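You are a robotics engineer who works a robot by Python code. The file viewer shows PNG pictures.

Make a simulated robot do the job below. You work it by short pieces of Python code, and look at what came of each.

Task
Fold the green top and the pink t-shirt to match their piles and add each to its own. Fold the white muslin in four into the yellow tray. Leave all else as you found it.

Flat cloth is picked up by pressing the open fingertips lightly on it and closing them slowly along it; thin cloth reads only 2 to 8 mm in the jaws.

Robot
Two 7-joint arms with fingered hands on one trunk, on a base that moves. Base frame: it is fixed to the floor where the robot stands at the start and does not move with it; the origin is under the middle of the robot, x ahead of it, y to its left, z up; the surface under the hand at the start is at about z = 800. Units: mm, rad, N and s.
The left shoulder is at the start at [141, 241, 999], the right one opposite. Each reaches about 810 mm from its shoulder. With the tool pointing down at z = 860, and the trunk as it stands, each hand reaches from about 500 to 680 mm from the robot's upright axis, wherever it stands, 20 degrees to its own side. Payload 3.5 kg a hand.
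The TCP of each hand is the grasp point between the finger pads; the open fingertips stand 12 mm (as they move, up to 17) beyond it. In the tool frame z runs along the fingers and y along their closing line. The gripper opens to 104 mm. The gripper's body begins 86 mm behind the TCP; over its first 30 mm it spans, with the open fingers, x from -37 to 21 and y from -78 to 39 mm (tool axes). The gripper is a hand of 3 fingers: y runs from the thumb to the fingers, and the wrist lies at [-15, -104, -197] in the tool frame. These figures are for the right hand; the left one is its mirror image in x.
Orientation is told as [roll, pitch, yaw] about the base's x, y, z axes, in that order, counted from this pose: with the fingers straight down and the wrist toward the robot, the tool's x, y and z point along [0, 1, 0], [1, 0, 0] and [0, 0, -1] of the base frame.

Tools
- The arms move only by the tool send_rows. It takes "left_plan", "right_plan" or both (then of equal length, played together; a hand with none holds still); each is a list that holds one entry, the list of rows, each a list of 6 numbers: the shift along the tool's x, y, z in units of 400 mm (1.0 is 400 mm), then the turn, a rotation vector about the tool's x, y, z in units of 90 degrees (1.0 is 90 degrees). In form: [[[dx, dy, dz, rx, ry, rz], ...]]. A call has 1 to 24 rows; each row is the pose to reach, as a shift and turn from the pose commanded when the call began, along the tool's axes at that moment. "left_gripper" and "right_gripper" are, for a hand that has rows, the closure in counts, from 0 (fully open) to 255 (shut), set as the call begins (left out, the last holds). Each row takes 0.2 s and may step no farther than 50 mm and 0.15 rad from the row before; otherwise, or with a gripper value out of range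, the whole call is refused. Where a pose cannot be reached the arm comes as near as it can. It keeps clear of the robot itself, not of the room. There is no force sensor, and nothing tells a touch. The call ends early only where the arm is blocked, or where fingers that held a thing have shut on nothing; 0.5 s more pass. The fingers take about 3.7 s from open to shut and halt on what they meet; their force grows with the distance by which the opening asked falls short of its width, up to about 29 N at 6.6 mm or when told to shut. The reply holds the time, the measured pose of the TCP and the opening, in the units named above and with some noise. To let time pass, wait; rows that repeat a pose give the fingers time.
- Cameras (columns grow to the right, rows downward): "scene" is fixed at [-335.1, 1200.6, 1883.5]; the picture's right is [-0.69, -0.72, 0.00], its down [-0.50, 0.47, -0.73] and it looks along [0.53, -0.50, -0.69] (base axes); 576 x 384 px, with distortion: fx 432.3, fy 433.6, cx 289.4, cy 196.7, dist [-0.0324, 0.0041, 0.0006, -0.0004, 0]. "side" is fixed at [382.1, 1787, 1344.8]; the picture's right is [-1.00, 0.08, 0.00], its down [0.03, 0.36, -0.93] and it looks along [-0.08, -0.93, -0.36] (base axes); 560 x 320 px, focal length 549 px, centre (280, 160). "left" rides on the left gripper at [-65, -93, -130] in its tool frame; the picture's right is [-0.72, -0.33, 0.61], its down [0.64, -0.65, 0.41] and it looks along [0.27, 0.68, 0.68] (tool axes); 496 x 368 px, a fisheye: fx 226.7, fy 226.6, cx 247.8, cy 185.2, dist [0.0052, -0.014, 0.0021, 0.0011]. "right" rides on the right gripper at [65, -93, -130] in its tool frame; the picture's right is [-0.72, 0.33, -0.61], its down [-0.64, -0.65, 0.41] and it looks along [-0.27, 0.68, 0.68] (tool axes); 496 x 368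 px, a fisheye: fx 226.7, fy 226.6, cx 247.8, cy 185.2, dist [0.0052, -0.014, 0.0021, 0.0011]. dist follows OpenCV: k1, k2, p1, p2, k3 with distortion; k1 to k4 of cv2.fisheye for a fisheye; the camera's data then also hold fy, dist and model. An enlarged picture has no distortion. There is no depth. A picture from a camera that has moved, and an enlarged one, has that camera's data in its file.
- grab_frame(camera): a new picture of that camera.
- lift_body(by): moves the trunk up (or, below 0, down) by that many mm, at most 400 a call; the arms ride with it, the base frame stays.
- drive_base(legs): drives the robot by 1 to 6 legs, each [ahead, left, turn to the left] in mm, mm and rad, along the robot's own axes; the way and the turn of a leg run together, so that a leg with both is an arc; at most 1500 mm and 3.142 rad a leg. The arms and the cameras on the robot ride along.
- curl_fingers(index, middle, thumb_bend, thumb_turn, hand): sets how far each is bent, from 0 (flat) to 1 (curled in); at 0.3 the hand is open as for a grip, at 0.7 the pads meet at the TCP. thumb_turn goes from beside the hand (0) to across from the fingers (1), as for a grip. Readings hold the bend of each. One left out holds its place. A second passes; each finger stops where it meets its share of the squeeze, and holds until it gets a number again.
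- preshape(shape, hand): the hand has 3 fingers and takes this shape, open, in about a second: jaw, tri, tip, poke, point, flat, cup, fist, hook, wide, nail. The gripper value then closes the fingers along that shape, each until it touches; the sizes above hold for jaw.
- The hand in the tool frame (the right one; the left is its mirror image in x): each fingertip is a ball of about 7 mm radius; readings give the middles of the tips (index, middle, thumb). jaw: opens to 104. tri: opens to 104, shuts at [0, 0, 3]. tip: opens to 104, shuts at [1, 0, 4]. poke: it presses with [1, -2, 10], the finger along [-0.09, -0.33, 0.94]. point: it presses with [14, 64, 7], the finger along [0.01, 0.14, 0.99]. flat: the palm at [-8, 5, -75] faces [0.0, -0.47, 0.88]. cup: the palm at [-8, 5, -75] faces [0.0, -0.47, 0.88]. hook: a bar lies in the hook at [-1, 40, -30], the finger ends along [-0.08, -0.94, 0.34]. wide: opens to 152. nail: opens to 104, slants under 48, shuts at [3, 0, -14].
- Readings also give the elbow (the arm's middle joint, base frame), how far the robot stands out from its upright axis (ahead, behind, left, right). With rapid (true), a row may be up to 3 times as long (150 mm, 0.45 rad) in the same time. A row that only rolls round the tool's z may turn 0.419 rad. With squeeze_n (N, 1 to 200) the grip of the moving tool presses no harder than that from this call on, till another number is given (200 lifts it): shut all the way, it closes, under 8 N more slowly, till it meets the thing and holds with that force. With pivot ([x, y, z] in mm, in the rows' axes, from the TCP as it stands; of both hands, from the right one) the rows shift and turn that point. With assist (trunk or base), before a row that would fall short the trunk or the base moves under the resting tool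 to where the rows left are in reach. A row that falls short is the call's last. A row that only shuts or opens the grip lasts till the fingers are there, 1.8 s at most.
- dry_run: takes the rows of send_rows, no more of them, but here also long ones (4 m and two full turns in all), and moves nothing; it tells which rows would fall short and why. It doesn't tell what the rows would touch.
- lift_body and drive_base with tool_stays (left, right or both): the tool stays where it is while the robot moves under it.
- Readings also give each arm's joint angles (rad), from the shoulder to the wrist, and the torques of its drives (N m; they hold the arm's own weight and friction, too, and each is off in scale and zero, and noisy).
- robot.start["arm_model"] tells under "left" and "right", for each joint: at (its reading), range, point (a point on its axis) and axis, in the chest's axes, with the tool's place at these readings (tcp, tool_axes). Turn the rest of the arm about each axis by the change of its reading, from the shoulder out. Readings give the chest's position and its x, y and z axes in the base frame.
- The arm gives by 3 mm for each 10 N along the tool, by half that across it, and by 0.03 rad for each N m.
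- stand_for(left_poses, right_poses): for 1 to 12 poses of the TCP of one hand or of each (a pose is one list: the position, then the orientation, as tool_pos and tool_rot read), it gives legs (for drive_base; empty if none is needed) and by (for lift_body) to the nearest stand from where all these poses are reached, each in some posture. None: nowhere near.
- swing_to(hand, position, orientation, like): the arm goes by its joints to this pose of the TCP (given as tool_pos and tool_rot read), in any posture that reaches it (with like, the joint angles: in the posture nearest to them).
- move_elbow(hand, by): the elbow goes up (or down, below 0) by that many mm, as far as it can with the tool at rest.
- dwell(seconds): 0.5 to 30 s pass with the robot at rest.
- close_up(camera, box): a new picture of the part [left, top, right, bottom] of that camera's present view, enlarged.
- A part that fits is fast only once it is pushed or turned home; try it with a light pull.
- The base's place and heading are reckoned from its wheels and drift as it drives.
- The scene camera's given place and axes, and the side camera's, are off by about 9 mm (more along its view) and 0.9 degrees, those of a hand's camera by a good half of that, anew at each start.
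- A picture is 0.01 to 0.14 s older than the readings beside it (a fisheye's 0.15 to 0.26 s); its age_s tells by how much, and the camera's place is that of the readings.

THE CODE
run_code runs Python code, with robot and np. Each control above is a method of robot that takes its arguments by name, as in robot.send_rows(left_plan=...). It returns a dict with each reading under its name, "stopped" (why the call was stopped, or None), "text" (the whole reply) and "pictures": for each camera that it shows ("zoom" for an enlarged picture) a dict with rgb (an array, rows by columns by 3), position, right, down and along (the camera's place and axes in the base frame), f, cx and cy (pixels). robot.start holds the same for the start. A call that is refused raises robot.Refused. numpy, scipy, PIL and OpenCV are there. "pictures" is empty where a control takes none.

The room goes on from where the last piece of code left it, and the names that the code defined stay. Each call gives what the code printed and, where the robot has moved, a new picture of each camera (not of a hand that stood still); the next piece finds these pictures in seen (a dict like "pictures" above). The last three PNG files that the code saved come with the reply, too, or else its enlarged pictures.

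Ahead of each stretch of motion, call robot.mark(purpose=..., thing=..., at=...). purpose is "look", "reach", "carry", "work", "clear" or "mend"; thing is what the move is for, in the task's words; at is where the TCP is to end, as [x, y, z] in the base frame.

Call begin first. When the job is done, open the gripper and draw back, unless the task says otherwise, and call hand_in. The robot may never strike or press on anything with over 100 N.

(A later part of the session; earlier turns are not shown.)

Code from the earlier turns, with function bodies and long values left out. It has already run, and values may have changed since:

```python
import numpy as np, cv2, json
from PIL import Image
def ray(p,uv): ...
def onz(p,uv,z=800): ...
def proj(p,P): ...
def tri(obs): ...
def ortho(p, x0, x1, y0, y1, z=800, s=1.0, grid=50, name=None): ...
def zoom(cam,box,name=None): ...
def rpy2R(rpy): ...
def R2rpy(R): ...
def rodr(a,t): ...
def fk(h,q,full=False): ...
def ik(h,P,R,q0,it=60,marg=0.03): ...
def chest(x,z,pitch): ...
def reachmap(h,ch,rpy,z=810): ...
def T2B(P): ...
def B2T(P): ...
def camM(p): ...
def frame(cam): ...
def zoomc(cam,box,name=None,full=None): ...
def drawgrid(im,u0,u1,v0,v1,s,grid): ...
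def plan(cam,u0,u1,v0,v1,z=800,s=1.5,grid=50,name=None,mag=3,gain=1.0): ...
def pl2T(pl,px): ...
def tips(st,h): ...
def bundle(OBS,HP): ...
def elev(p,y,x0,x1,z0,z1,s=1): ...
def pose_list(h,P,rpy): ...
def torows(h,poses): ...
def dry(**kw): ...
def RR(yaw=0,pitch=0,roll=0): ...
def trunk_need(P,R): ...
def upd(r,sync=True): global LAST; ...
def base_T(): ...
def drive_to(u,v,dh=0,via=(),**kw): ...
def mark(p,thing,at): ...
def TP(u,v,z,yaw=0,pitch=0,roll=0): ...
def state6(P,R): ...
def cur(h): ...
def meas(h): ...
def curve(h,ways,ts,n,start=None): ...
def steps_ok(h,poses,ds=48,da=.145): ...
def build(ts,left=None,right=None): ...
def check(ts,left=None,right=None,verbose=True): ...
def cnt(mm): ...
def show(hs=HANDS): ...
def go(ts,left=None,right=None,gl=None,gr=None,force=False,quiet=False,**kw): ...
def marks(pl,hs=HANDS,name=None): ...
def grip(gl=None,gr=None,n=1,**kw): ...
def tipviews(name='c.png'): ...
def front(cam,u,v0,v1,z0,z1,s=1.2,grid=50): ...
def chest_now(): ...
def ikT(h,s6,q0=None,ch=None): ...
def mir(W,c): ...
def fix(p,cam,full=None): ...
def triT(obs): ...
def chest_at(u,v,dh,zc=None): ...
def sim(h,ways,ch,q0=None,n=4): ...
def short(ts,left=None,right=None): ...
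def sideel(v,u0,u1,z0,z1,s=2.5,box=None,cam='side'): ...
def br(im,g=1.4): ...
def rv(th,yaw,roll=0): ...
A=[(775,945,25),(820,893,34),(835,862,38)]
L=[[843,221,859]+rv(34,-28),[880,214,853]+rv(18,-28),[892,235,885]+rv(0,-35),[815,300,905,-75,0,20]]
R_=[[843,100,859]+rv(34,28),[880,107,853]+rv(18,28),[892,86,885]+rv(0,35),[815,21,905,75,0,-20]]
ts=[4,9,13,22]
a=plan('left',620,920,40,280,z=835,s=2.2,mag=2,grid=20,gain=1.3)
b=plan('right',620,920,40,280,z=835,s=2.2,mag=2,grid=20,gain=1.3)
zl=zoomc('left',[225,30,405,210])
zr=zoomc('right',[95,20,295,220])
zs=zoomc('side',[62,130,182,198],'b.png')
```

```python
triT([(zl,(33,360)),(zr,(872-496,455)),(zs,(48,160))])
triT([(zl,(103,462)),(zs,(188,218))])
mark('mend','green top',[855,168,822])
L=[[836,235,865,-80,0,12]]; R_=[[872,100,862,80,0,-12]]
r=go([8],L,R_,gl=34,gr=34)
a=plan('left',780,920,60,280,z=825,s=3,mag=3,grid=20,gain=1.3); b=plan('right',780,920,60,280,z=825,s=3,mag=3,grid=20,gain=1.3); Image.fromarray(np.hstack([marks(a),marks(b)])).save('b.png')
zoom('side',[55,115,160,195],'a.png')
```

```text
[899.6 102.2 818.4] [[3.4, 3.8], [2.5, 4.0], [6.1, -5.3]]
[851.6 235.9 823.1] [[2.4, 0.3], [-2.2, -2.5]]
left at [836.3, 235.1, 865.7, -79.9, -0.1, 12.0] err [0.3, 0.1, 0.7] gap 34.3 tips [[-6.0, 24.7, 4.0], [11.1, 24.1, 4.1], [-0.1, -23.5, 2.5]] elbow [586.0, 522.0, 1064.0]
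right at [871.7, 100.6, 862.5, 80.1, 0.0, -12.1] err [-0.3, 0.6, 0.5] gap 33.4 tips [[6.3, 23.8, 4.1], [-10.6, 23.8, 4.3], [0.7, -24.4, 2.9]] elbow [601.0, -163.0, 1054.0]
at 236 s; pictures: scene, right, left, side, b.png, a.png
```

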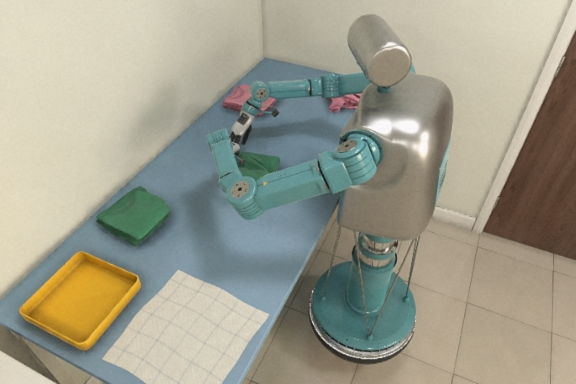

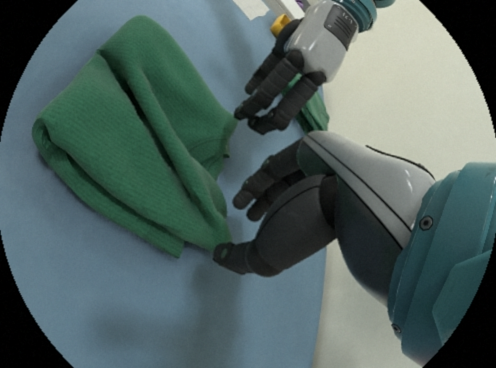

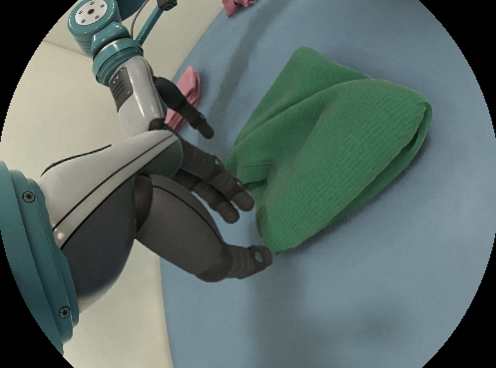

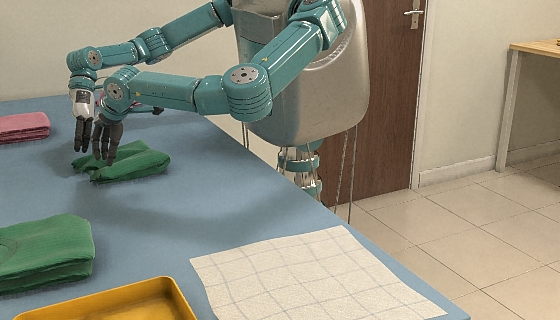

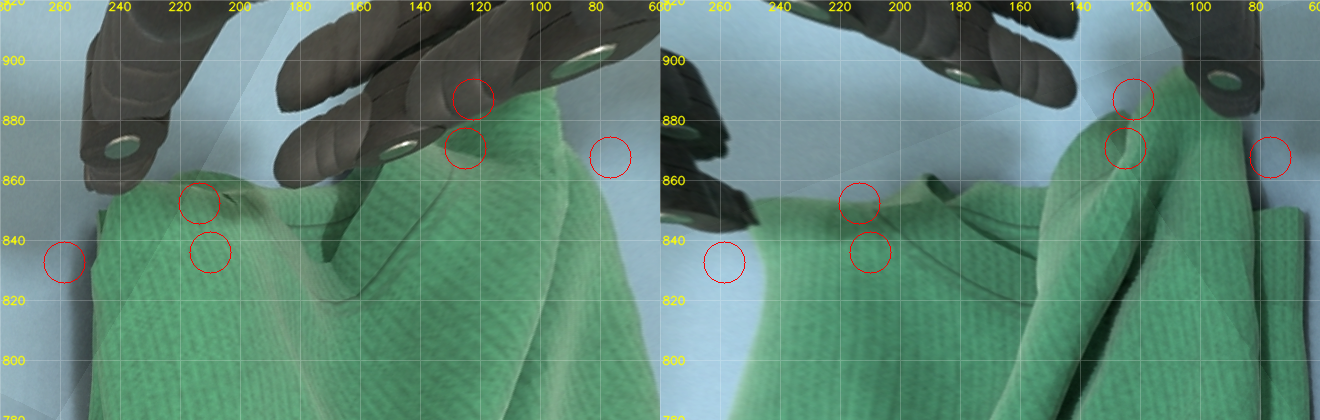

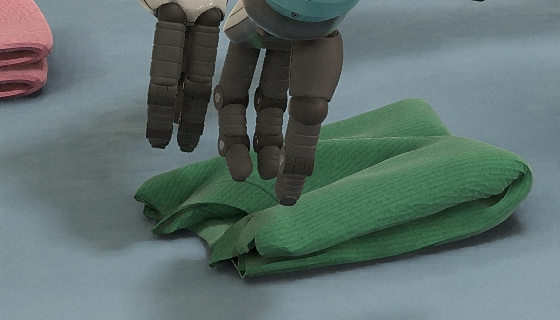

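```python
r=go([6],[[829,232,824]],[[874,101,817]],quiet=True)
r=grip(0,0)
r=go([4,9],[[826,231,850],[800,230,905]],[[866,100,850],[805,93,905]])
zoom('side',[65,95,195,195],'a.png'); tipviews()
```

```text
t 240.7 stopped None
left at [828.7, 232.2, 824.3, -79.9, -0.1, 12.0] err [-0.3, 0.2, 0.3] gap 0.0 tips [[-6.5, 3.0, 3.9], [11.5, 0.9, 3.3], [1.0, -10.9, 3.5]] elbow [577.0, 517.0, 1044.0]
right at [873.4, 101.5, 818.3, 80.0, -0.1, -12.1] err [-0.6, 0.5, 1.3] gap 0.0 tips [[6.2, 5.0, 4.3], [-11.7, 4.7, 5.2], [-1.4, -10.5, 4.2]] elbow [596.0, -149.0, 1037.0]
left at [799.7, 230.3, 904.9, -79.9, -0.1, 12.0] err [-0.3, 0.3, -0.1] gap 0.0 tips [[-7.1, 3.3, 4.3], [11.5, 0.9, 3.3], [0.1, -11.6, 2.9]] elbow [578.0, 543.0, 1073.0]
right at [804.7, 93.3, 905.2, 80.0, -0.1, -12.1] err [-0.3, 0.3, 0.2] gap 0.0 tips [[6.2, 5.0, 4.3], [-11.8, 6.4, 5.0], [-1.4, -10.5, 4.2]] elbow [581.0, -216.0, 1059.0]
at 244 s; pictures: scene, right, left, side, a.png, c.png
```

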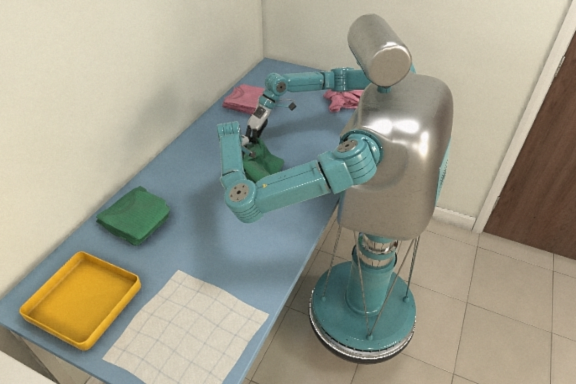

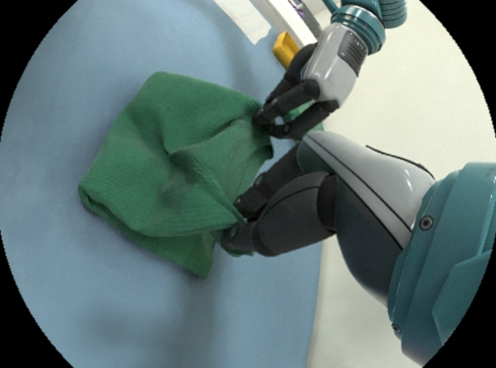

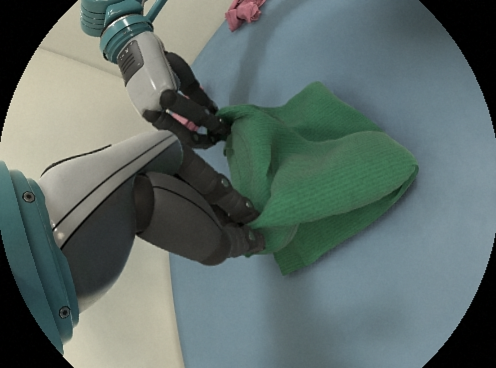

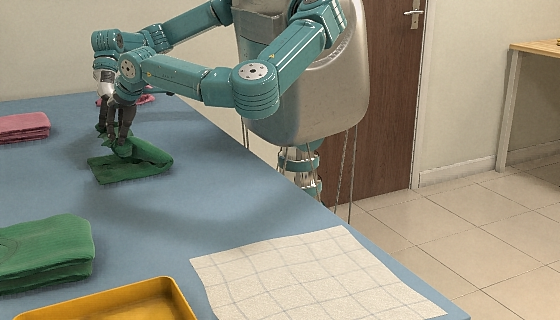

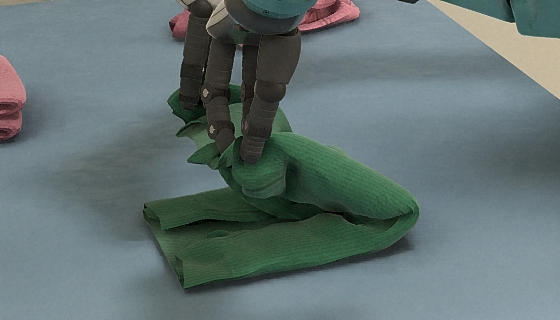

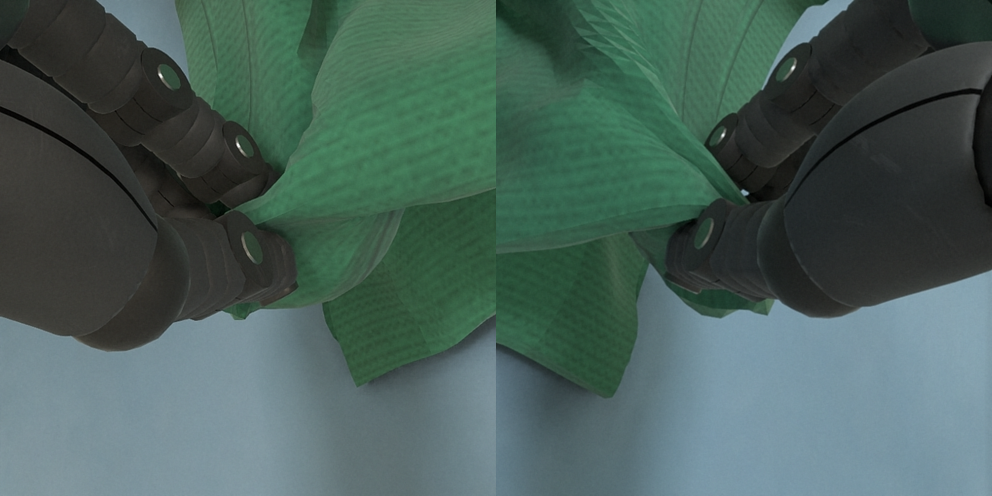

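```python
mark('mend','green top',[826,161,845])
A=[(745,965,25),(672,992,38),(668,972,38)]
L=[[u,229,z,-80,0,t] for u,z,t in A]; R_=[[u,93,z,80,0,-t] for u,z,t in A]
r=go([5,11,14],L,R_)
Image.fromarray(sideel(160,560,940,740,1020,s=2.2)).save('a.png')
a=plan('left',600,920,40,280,z=812,s=2.2,mag=2,grid=20,gain=1.3); b=plan('right',600,920,40,280,z=812,s=2.2,mag=2,grid=20,gain=1.3); Image.fromarray(np.hstack([a['im'],b['im']])).save('b.png')
```

```text
rows 14 ['left hand would fall short: row 10, 11, 12, 13, 14 (row 10: joint 4 at its end (1 is at the shoulder); short by 4.0 mm and 0.017 rad; the last pose is in reach with the trunk moved by 50.0 mm; with assist the robot looks for a place from which the rows are in reach)', 'right hand would fall short: row 11, 12, 13, 14 (row 11: joint 4 at its end (1 is at the shoulder); short by 4.0 mm and 0.0 rad; the last pose is in reach with the trunk moved by 50.0 mm; with assist the robot looks for a place from which the rows are in reach)']
Traceback (most recent call last):
  File "code73", line 5, in <module>
    r=go([5,11,14],L,R_)
  File "code16", line 40, in go
    check(ts,left,right); raise RuntimeError('out of reach, not moved')
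                          ^^^^^^^^^^^^^^^^^^^^^^^^^^^^^^^^^^^^^^^^^^^^^
RuntimeError: out of reach, not moved
at 244 s; pictures: scene, side
```

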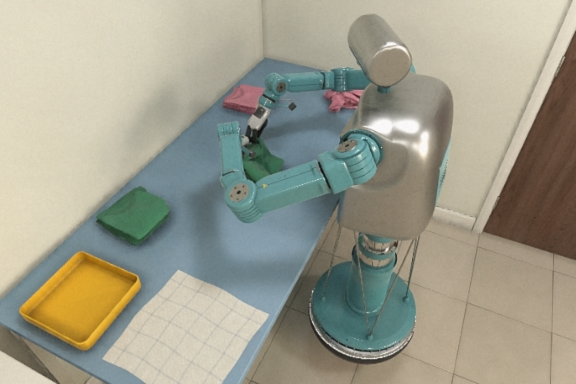

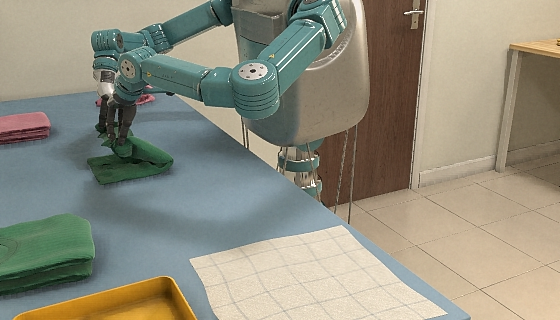

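```python
A=[(745,962,20),(676,985,26)]
L=[[u,229,z,-80,0,t] for u,z,t in A]; R_=[[u,93,z,80,0,-t] for u,z,t in A]
r=go([5,11],L,R_)
Image.fromarray(sideel(160,560,940,740,1020,s=2.2)).save('a.png')
a=plan('left',600,920,40,280,z=812,s=2.2,mag=2,grid=20,gain=1.3); b=plan('right',600,920,40,280,z=812,s=2.2,mag=2,grid=20,gain=1.3); Image.fromarray(np.hstack([a['im'],b['im']])).save('b.png')
```

```text
left at [675.8, 229.2, 985.3, -79.8, -0.2, 25.9] err [-0.2, 0.2, 0.3] gap 0.0 tips [[-7.1, 3.3, 4.3], [11.5, 0.9, 3.3], [0.1, -11.6, 2.9]] elbow [554.0, 588.0, 1097.0]
right at [676.0, 93.0, 985.1, 79.8, 0.2, -25.9] err [0.0, 0.0, 0.1] gap 0.0 tips [[6.2, 5.0, 4.3], [-11.9, 4.8, 5.1], [-1.4, -10.5, 4.2]] elbow [563.0, -260.0, 1077.0]
at 250 s; pictures: scene, right, left, side, a.png, b.png
```

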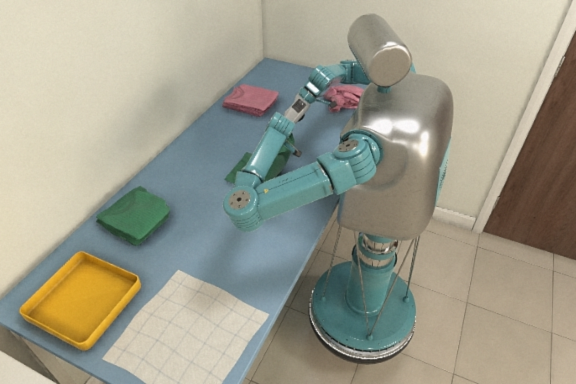

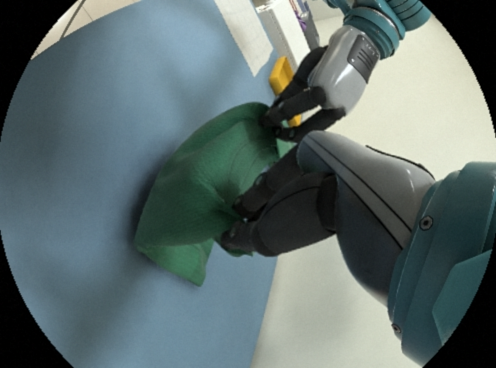

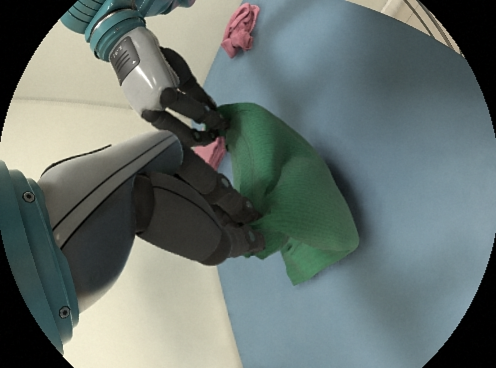

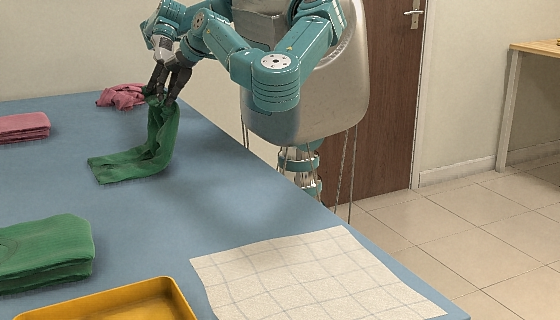

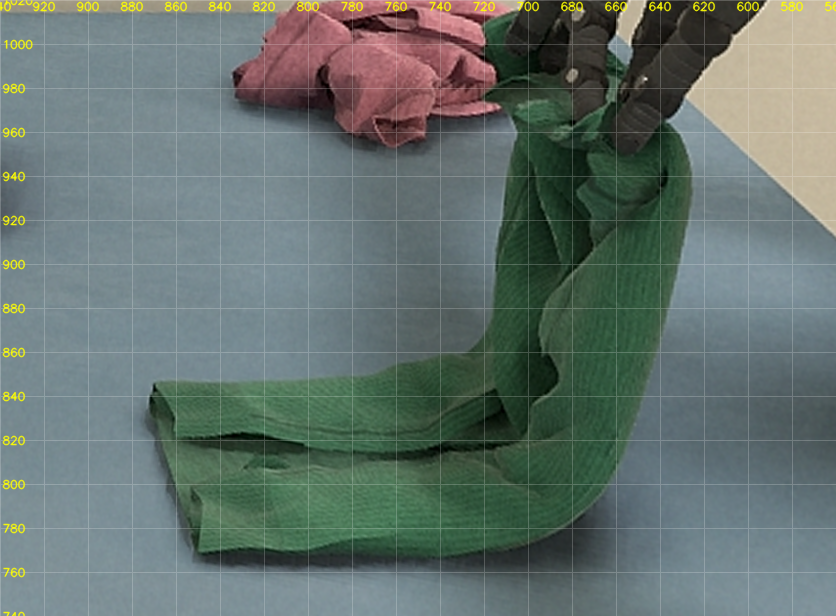

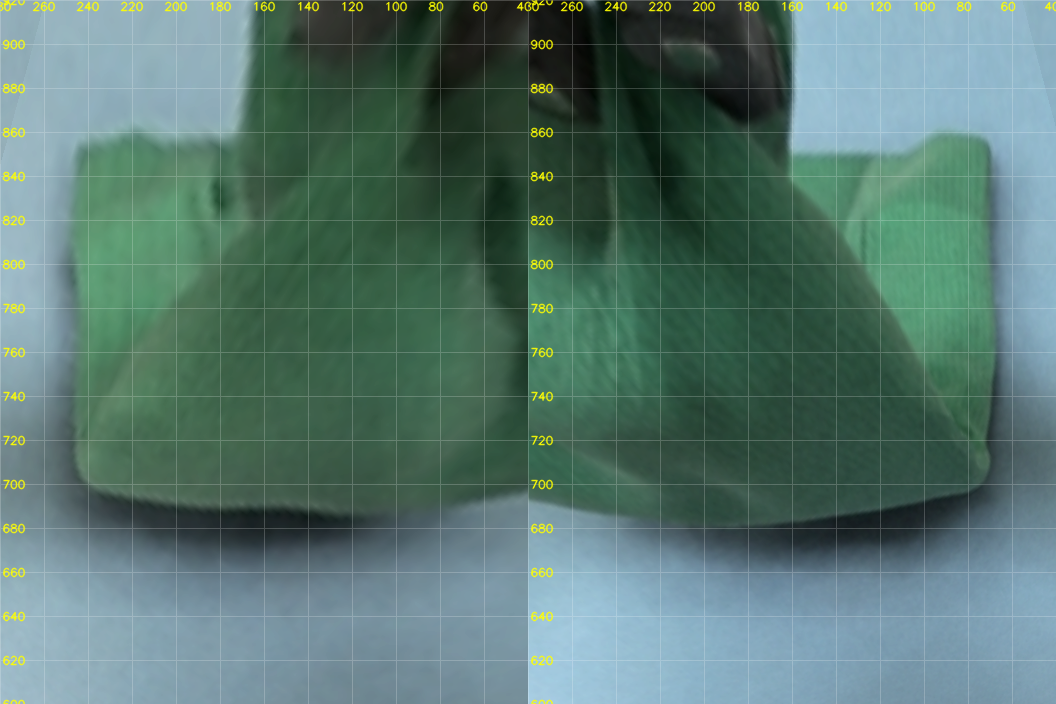

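```python
A=[(678,958,24),(735,938,20),(790,890,15),(813,843,12)]
L=[[u,229,z,-80,0,t] for u,z,t in A]; R_=[[u,90,z,80,0,-t] for u,z,t in A]
r=go([4,9,14,19],L,R_)
Image.fromarray(sideel(160,560,940,740,960,s=2.6)).save('a.png')
a=plan('left',600,920,40,280,z=835,s=2.2,mag=2,grid=20,gain=1.3); b=plan('right',600,920,40,280,z=835,s=2.2,mag=2,grid=20,gain=1.3); Image.fromarray(np.hstack([a['im'],b['im']])).save('b.png')
```

```text
left at [813.0, 228.9, 843.3, -80.1, -0.3, 11.9] err [-0.0, -0.1, 0.3] gap 0.0 tips [[-7.1, 3.3, 4.3], [11.5, 0.9, 3.3], [0.1, -11.6, 2.9]] elbow [576.0, 530.0, 1054.0]
right at [812.9, 90.1, 843.0, 79.8, 0.3, -11.9] err [-0.1, 0.1, -0.0] gap 0.0 tips [[6.2, 5.0, 4.3], [-11.9, 4.8, 5.1], [-1.4, -10.5, 4.2]] elbow [574.0, -208.0, 1038.0]
at 254 s; pictures: scene, right, left, side, a.png, b.png
```

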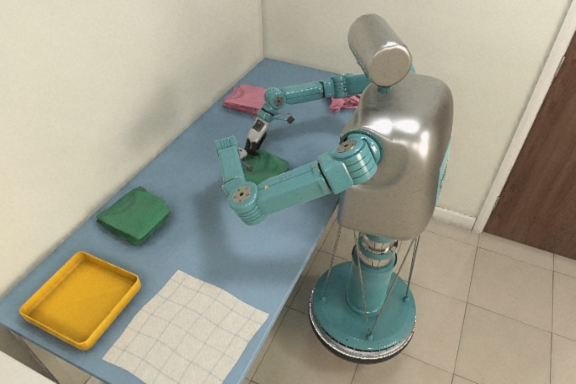

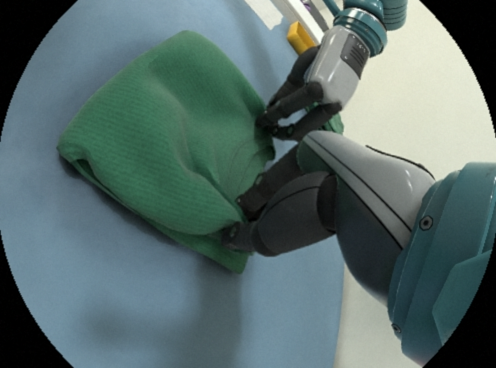

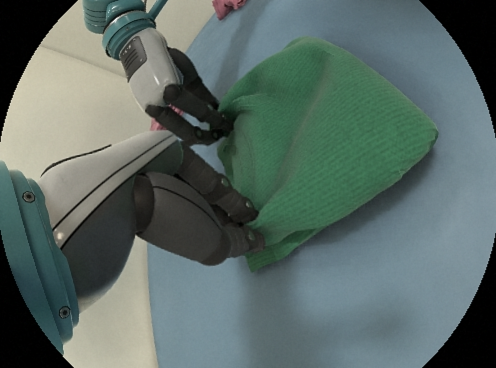

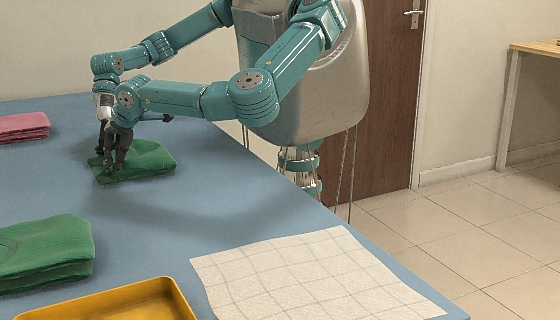

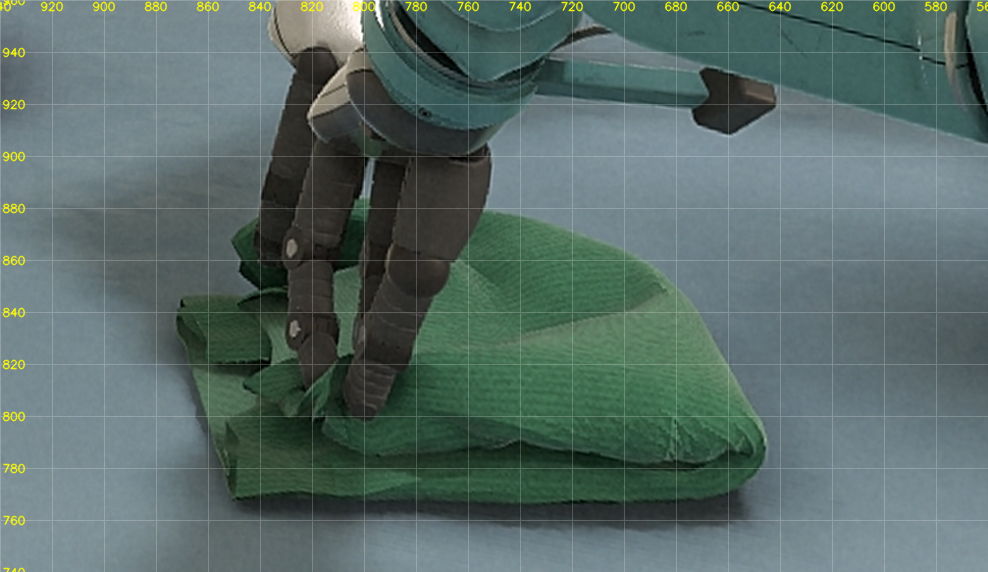

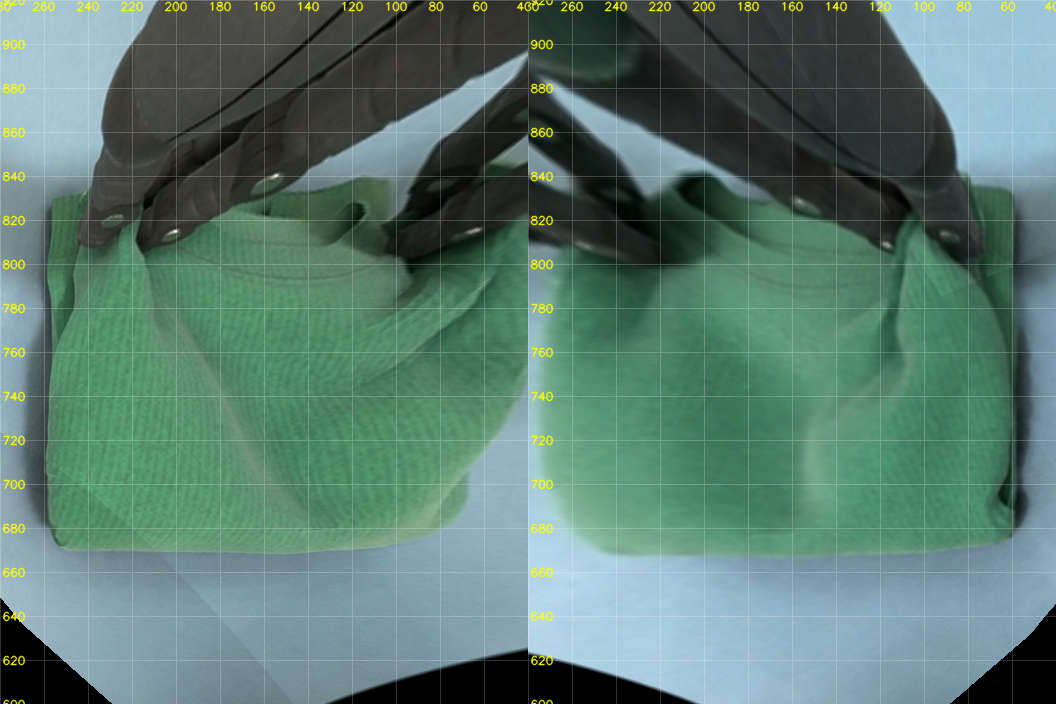

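```python
mark('reach','green top',[800,159,814])
r=go([6,10,15],[[813,230,844],[811,232,866],[800,233,862,-85,-8,25]],[[813,89,844],[811,87,866],[800,85,862,85,-8,-25]],gl=52,gr=52)
a=plan('left',640,900,30,290,z=822,s=2.4,mag=2,grid=20,gain=1.3); b=plan('right',640,900,30,290,z=822,s=2.4,mag=2,grid=20,gain=1.3); Image.fromarray(np.hstack([marks(a),marks(b)])).save('b.png')
Image.fromarray(sideel(160,600,940,740,920,s=2.6)).save('a.png')
```

```text
left at [800.1, 233.0, 862.1, -84.9, -8.0, 25.0] err [0.1, -0.0, 0.1] gap 52.0 tips [[-6.7, 32.6, 3.5], [10.5, 32.7, 4.7], [-0.1, -33.6, 2.6]] elbow [540.0, 571.0, 1044.0]
right at [800.5, 85.1, 862.5, 84.9, -7.9, -25.1] err [0.5, 0.1, 0.5] gap 52.4 tips [[6.2, 33.1, 4.1], [-10.9, 32.0, 4.2], [-0.2, -34.3, 2.3]] elbow [539.0, -251.0, 1030.0]
at 258 s; pictures: scene, right, left, side, b.png, a.png
```

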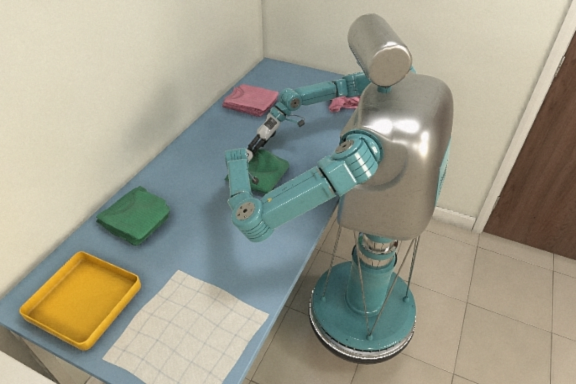

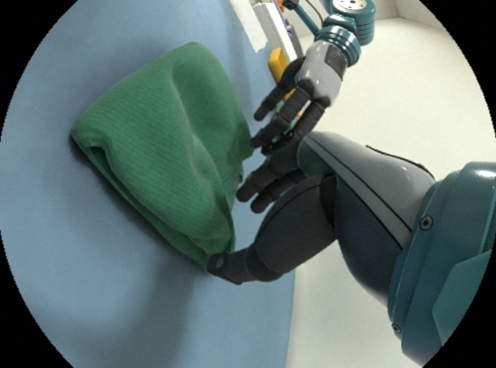

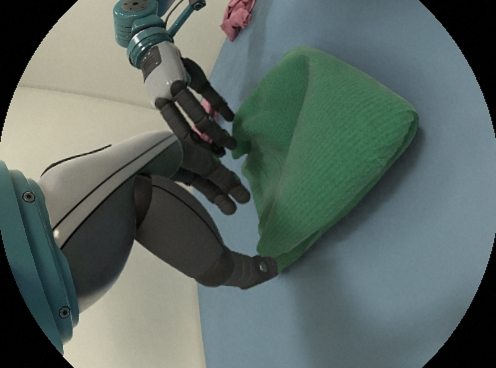

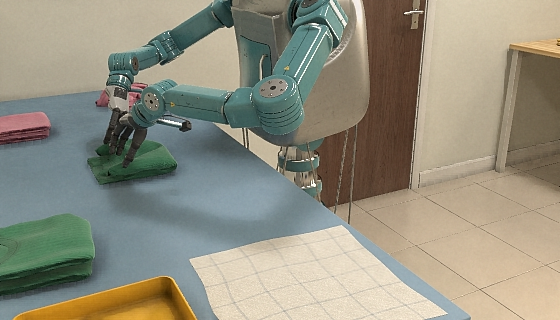

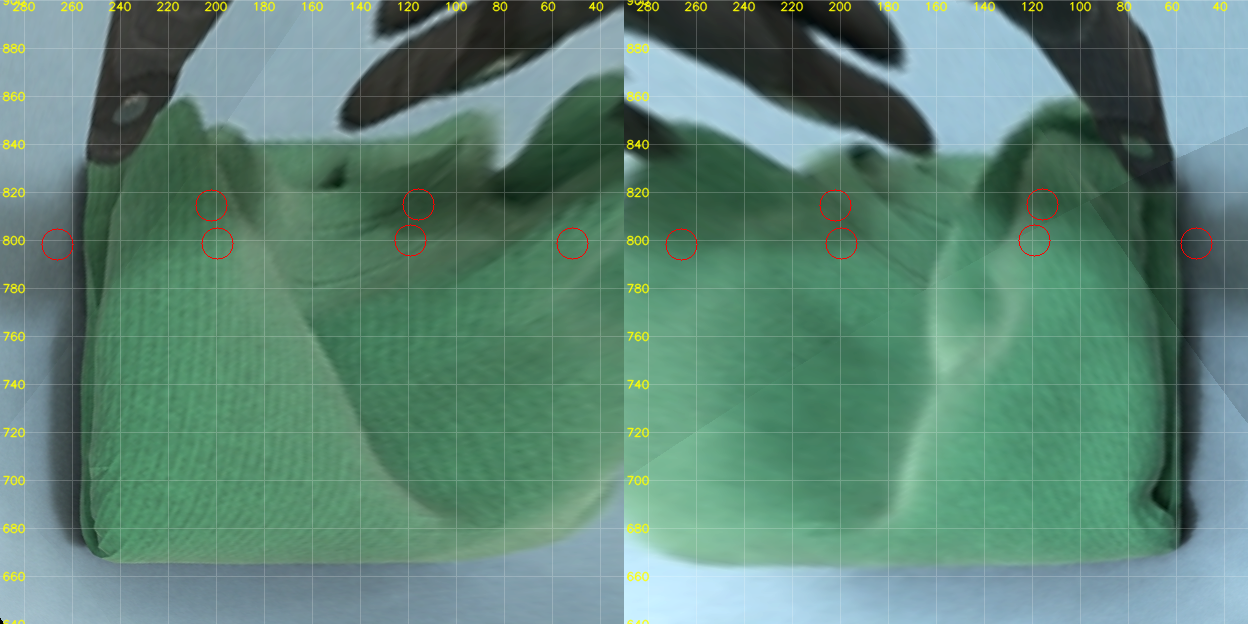

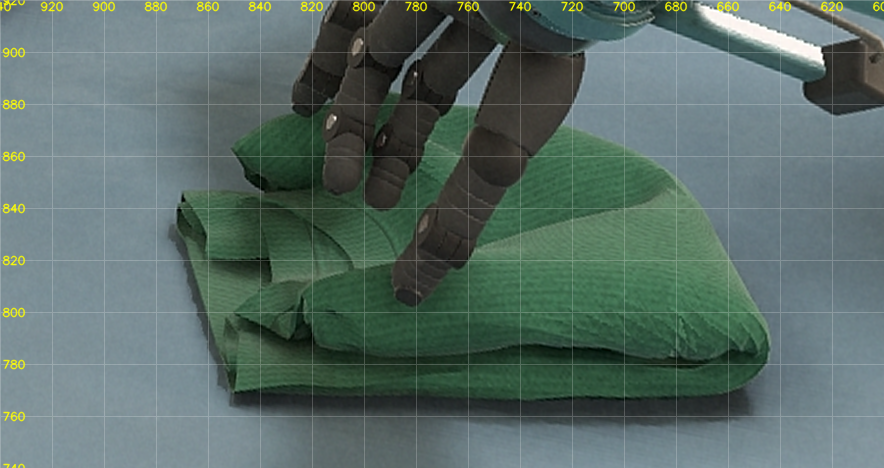

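```python
r=go([8],[[800,231,815.5]],[[800,87,815.5]])
r=go([9,11],[[800,222,812.5],[800,222,812.5]],[[800,96,812.5],[800,96,812.5]],gl=0,gr=0)
mark('carry','green top',[1055,540,870])
r=go([7],[[800,228,870,-85,-20,25]],[[800,90,870,85,-20,-25]])
zoom('side',[65,105,195,195],'a.png'); tipviews()
```

```text
left at [800.2, 231.2, 817.4, -84.9, -8.1, 25.0] err [0.2, 0.2, 1.9] gap 52.0 tips [[-6.7, 32.6, 3.5], [10.5, 32.7, 4.7], [-0.1, -33.6, 2.6]] elbow [535.0, 561.0, 1026.0]
right at [799.6, 87.0, 817.7, 84.9, -7.9, -25.1] err [-0.4, 0.0, 2.2] gap 52.4 tips [[6.2, 33.1, 4.1], [-10.9, 32.0, 4.2], [0.1, -34.8, 3.5]] elbow [532.0, -242.0, 1012.0]
left at [800.2, 222.1, 816.8, -85.1, -8.3, 25.3] err [0.2, 0.1, 4.3] gap 3.9 tips [[-5.2, 21.0, 3.1], [12.8, 5.2, 4.0], [-4.5, 4.4, 0.5]] elbow [537.0, 555.0, 1023.0]
right at [800.2, 94.7, 816.7, 85.0, -8.1, -25.3] err [0.2, -1.3, 4.2] gap 5.1 tips [[4.7, 20.3, 3.3], [-14.4, 11.1, 5.1], [1.1, -3.0, 2.1]] elbow [534.0, -236.0, 1010.0]
left at [799.5, 227.6, 870.6, -85.2, -20.2, 25.0] err [-0.5, -0.4, 0.6] gap 3.5 tips [[-6.0, 20.6, 3.2], [13.4, 4.1, 3.0], [-4.0, 4.9, -0.4]] elbow [524.0, 584.0, 1038.0]
right at [800.1, 90.7, 870.3, 85.2, -19.9, -25.2] err [0.1, 0.7, 0.3] gap 5.5 tips [[5.6, 18.8, 1.9], [-8.2, 11.5, 5.7], [4.1, -2.0, 2.0]] elbow [521.0, -263.0, 1020.0]
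at 268 s; pictures: scene, right, left, side, a.png, c.png
```

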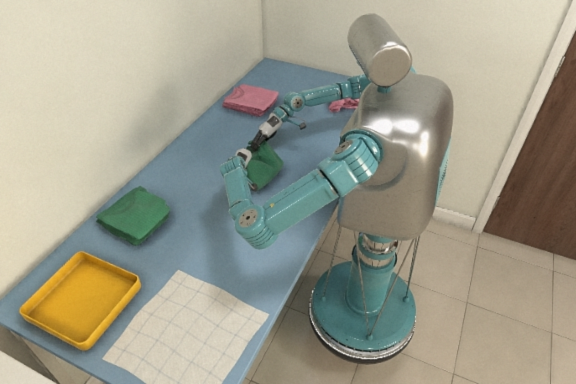

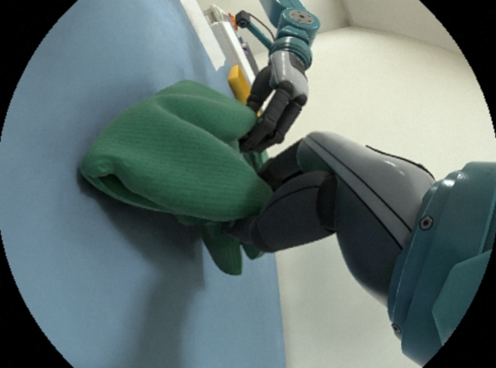

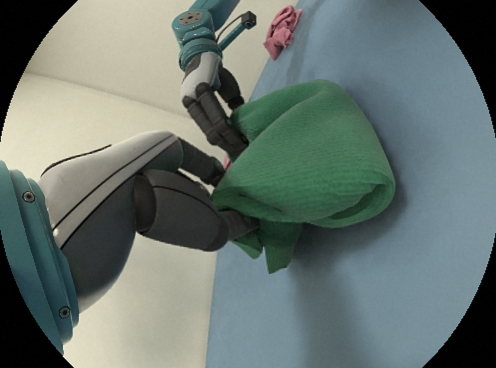

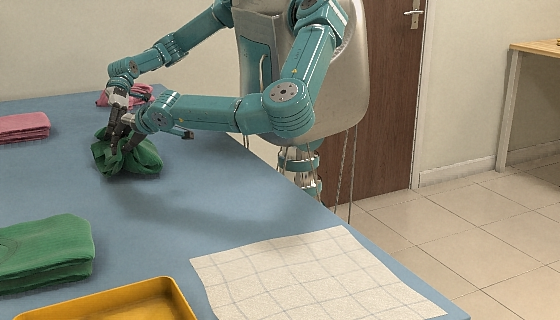

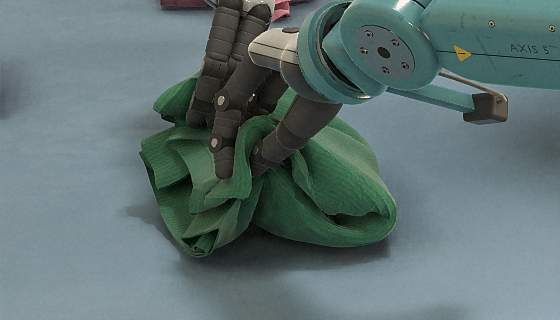

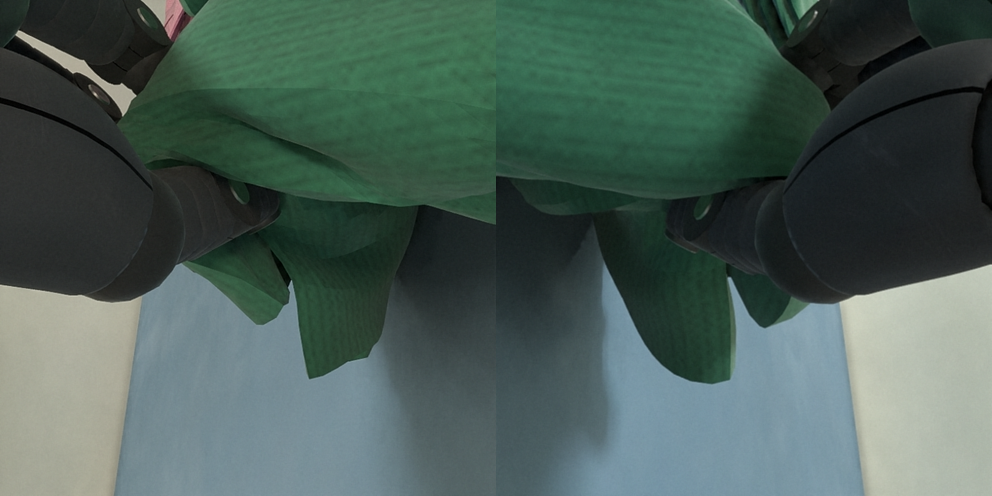

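```python
for zc in (1186,1150,1120):
    for ur in (267,280):
        ch=chest_at(ur,541,0,zc)
        print(zc,ur,[ (t,sim('left',[[900,610,1000,-85,-20,35],[1060,610,868,-85,-20,t]],ch)[-1]) for t in (40,50)])
def hand_clear(t,z=868):
    P,R=TP(1054,610,z,-85,-20,t)
    pts=np.array([[-65,-93,-130],[15,-104,-197],[-21,-78,-100],[37,-78,-100],[-21,39,-100]])
    return np.round(B2T(P+pts@R.T))
print(hand_clear(50))
zoom('right',[0,0,496,368],'a.png')
```

```text
1186 267 [(40, 'NO(j4 0.38 m4 0.34)'), (50, 'NO(j4 0.10 m4 0.06)')]
1186 280 [(40, 'NO(j4 0.05 m4 0.01)'), (50, 'NO(j4 0.33 m4 0.30)')]
1150 267 [(40, 'NO(j4 0.03 m4 0.00)'), (50, 'NO(j4 0.20 m4 0.16)')]
1150 280 [(40, 'NO(j4 0.27 m4 0.23)'), (50, 'ok(j4 0.58 m2 0.53)')]
1120 267 [(40, 'ok(j4 0.26 m4 0.22)'), (50, 'ok(j4 0.71 m2 0.59)')]
1120 280 [(40, 'ok(j4 0.61 m4 0.58)'), (50, 'ok(j4 0.85 m2 0.66)')]
[[905. 696. 868.]
 [901. 742. 962.]
 [956. 692. 887.]
 [992. 710. 928.]
 [966. 582. 927.]]
at 270 s; pictures: a.png
```

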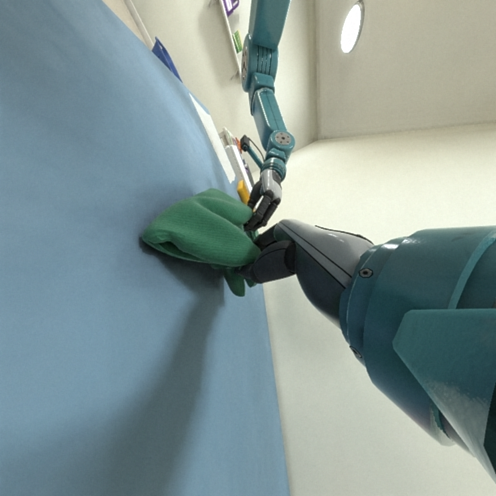

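```python
r=go([6,13],[[800,228,935,-85,-20,32],[835,228,1010,-85,-20,42]],[[800,90,935,85,-20,-32],[835,90,1010,85,-20,-42]])
r=upd(robot.lift_body(by=-70,tool_stays='both')); print(r['stopped'],r['chest position'],r['stands out'])
r=drive_to(262,532,0); show()
zoom('side',[0,20,280,280],'a.png')
a=plan('left',400,1200,300,900,z=845,s=1,mag=2,grid=50,gain=1.2); b=plan('right',400,1200,300,900,z=845,s=1,mag=2,grid=50,gain=1.2); Image.fromarray(np.hstack([a['im'],b['im']])).save('b.png')
```

```text
left at [834.6, 227.9, 1010.0, -85.1, -20.0, 42.1] err [-0.4, -0.1, 0.0] gap 3.2 tips [[-6.0, 20.6, 3.2], [12.9, 3.5, 2.9], [-4.0, 4.9, -0.4]] elbow [537.0, 588.0, 1065.0]
right at [834.7, 90.5, 1010.2, 85.2, -20.1, -41.9] err [-0.3, 0.5, 0.2] gap 5.5 tips [[5.6, 18.8, 1.9], [-8.2, 11.5, 5.7], [4.8, -1.7, 2.4]] elbow [540.0, -266.0, 1047.0]
None [260.9, 268.9, 1118.8] [590.0, 240.0, 520.0, 500.0]
base [ 2.629e+02  5.407e+02 -3.000e-01] stopped None
left at [827.9, 614.9, 1010.2, -85.2, -20.1, 42.1] err [0.0, 0.0, 0.0] gap 3.2 tips [[-6.0, 20.6, 3.2], [12.9, 3.5, 2.9], [-4.0, 4.9, -0.4]] elbow [562.0, 982.0, 1023.0]
right at [827.4, 477.1, 1010.4, 85.1, -20.1, -41.9] err [0.0, 0.0, 0.0] gap 5.5 tips [[5.6, 18.8, 1.9], [-8.2, 11.5, 5.7], [4.8, -1.7, 2.4]] elbow [567.0, 116.0, 1005.0]
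at 280 s; pictures: scene, right, left, side, a.png, b.png
```

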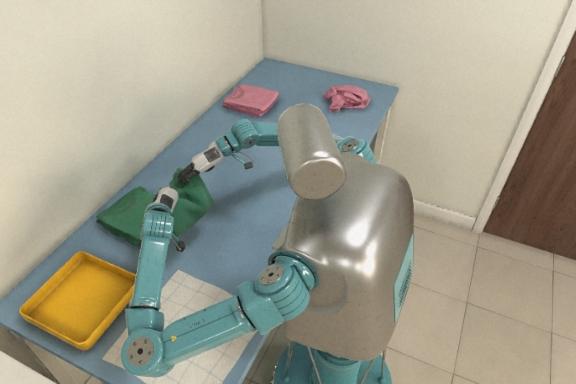

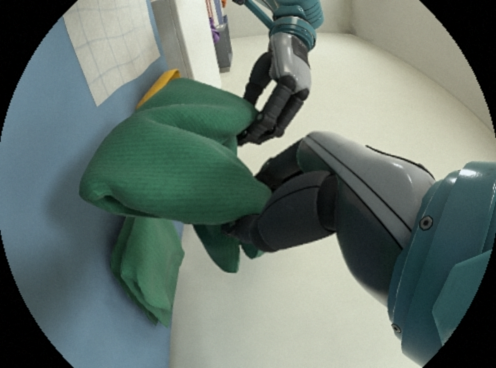

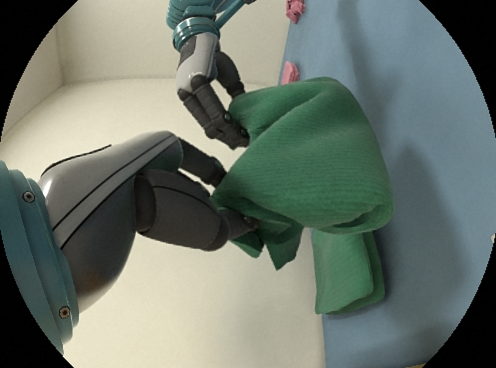

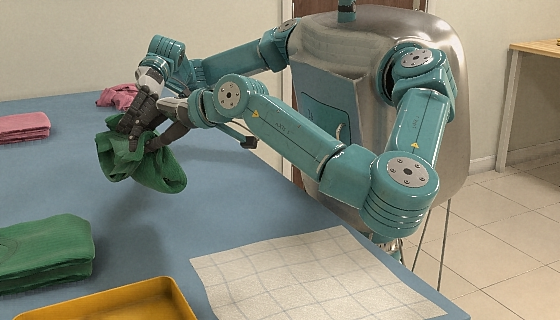

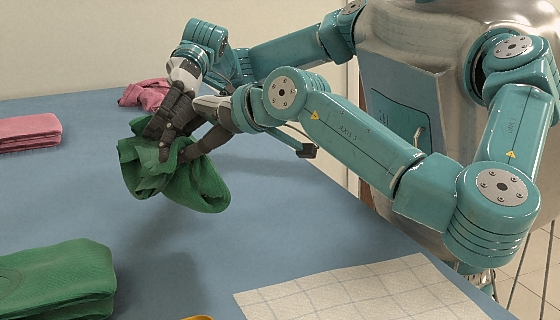

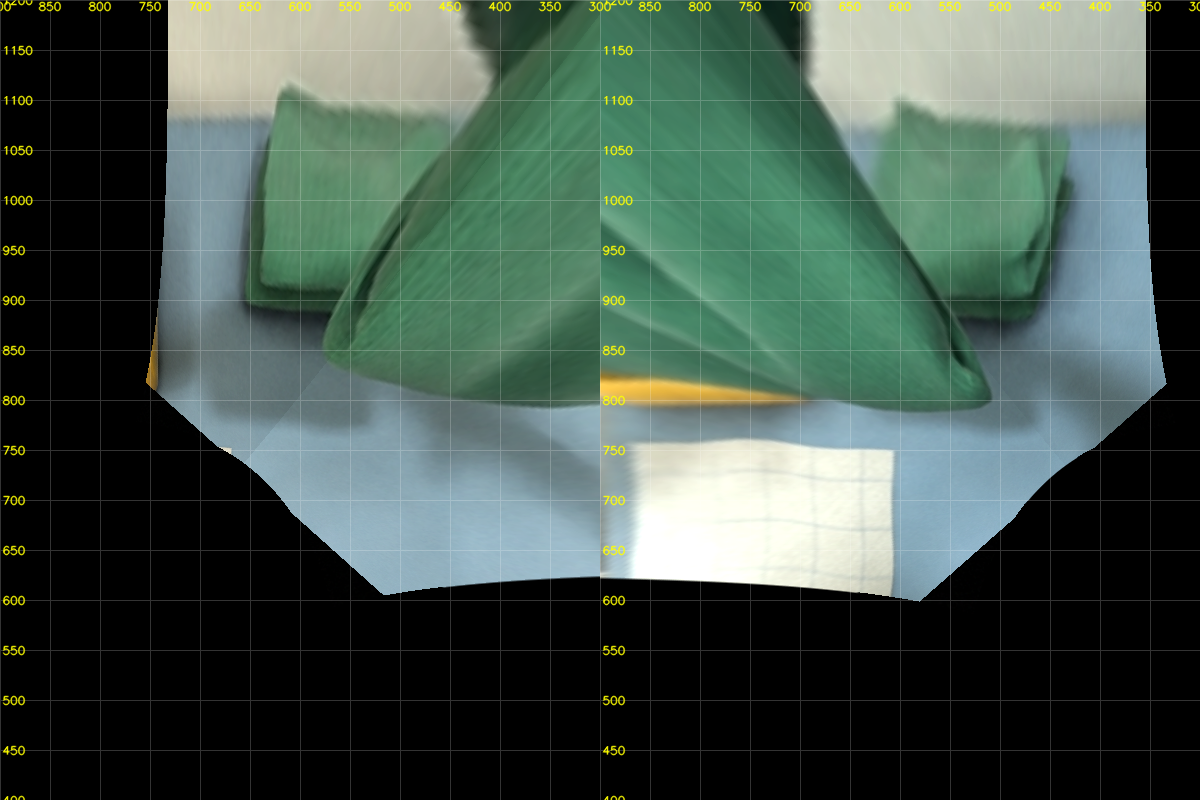

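```python
def pair(u,v,z,half,dy,yaw,pit,roll):
    c,s=np.cos(np.radians(dy)),np.sin(np.radians(dy))
    return [u-half*s,v+half*c,z,-yaw+dy,pit,roll],[u+half*s,v-half*c,z,yaw+dy,pit,-roll]
A=[(930,545,1000,44),(985,543,955,47),(1040,540,905,52)]
PP=[pair(u,v,z,70,-4,85,-20,t) for u,v,z,t in A]
full_=PP+[pair(1060,538,872,72,-4,85,-18,53)]
print(short([7,12,17,21],[p[0] for p in full_],[p[1] for p in full_]))
r=go([7,12,17],[p[0] for p in PP],[p[1] for p in PP])
zoom('scene',[80,140,230,260],'a.png'); zoom('side',[0,120,200,300],'b.png')
a=plan('left',800,1200,380,700,z=860,s=1.6,mag=2,grid=25,gain=1.2); b=plan('right',800,1200,380,700,z=860,s=1.6,mag=2,grid=25,gain=1.2); Image.fromarray(np.hstack([a['im'],b['im']])).save('c.png')
```

```text
OK
left at [1044.5, 609.7, 904.6, -88.8, -20.0, 51.7] err [-0.4, -0.1, -0.4] gap 3.2 tips [[-6.0, 20.6, 3.2], [12.4, 3.0, 2.7], [-4.0, 4.9, -0.4]] elbow [628.0, 831.0, 993.0]
right at [1035.4, 470.8, 905.2, 81.1, -20.0, -52.0] err [0.2, 0.7, 0.2] gap 5.5 tips [[5.6, 18.8, 1.9], [-8.2, 11.5, 5.7], [4.8, -1.7, 2.4]] elbow [619.0, 225.0, 989.0]
at 286 s; pictures: scene, right, left, side, a.png, b.png, c.png
```

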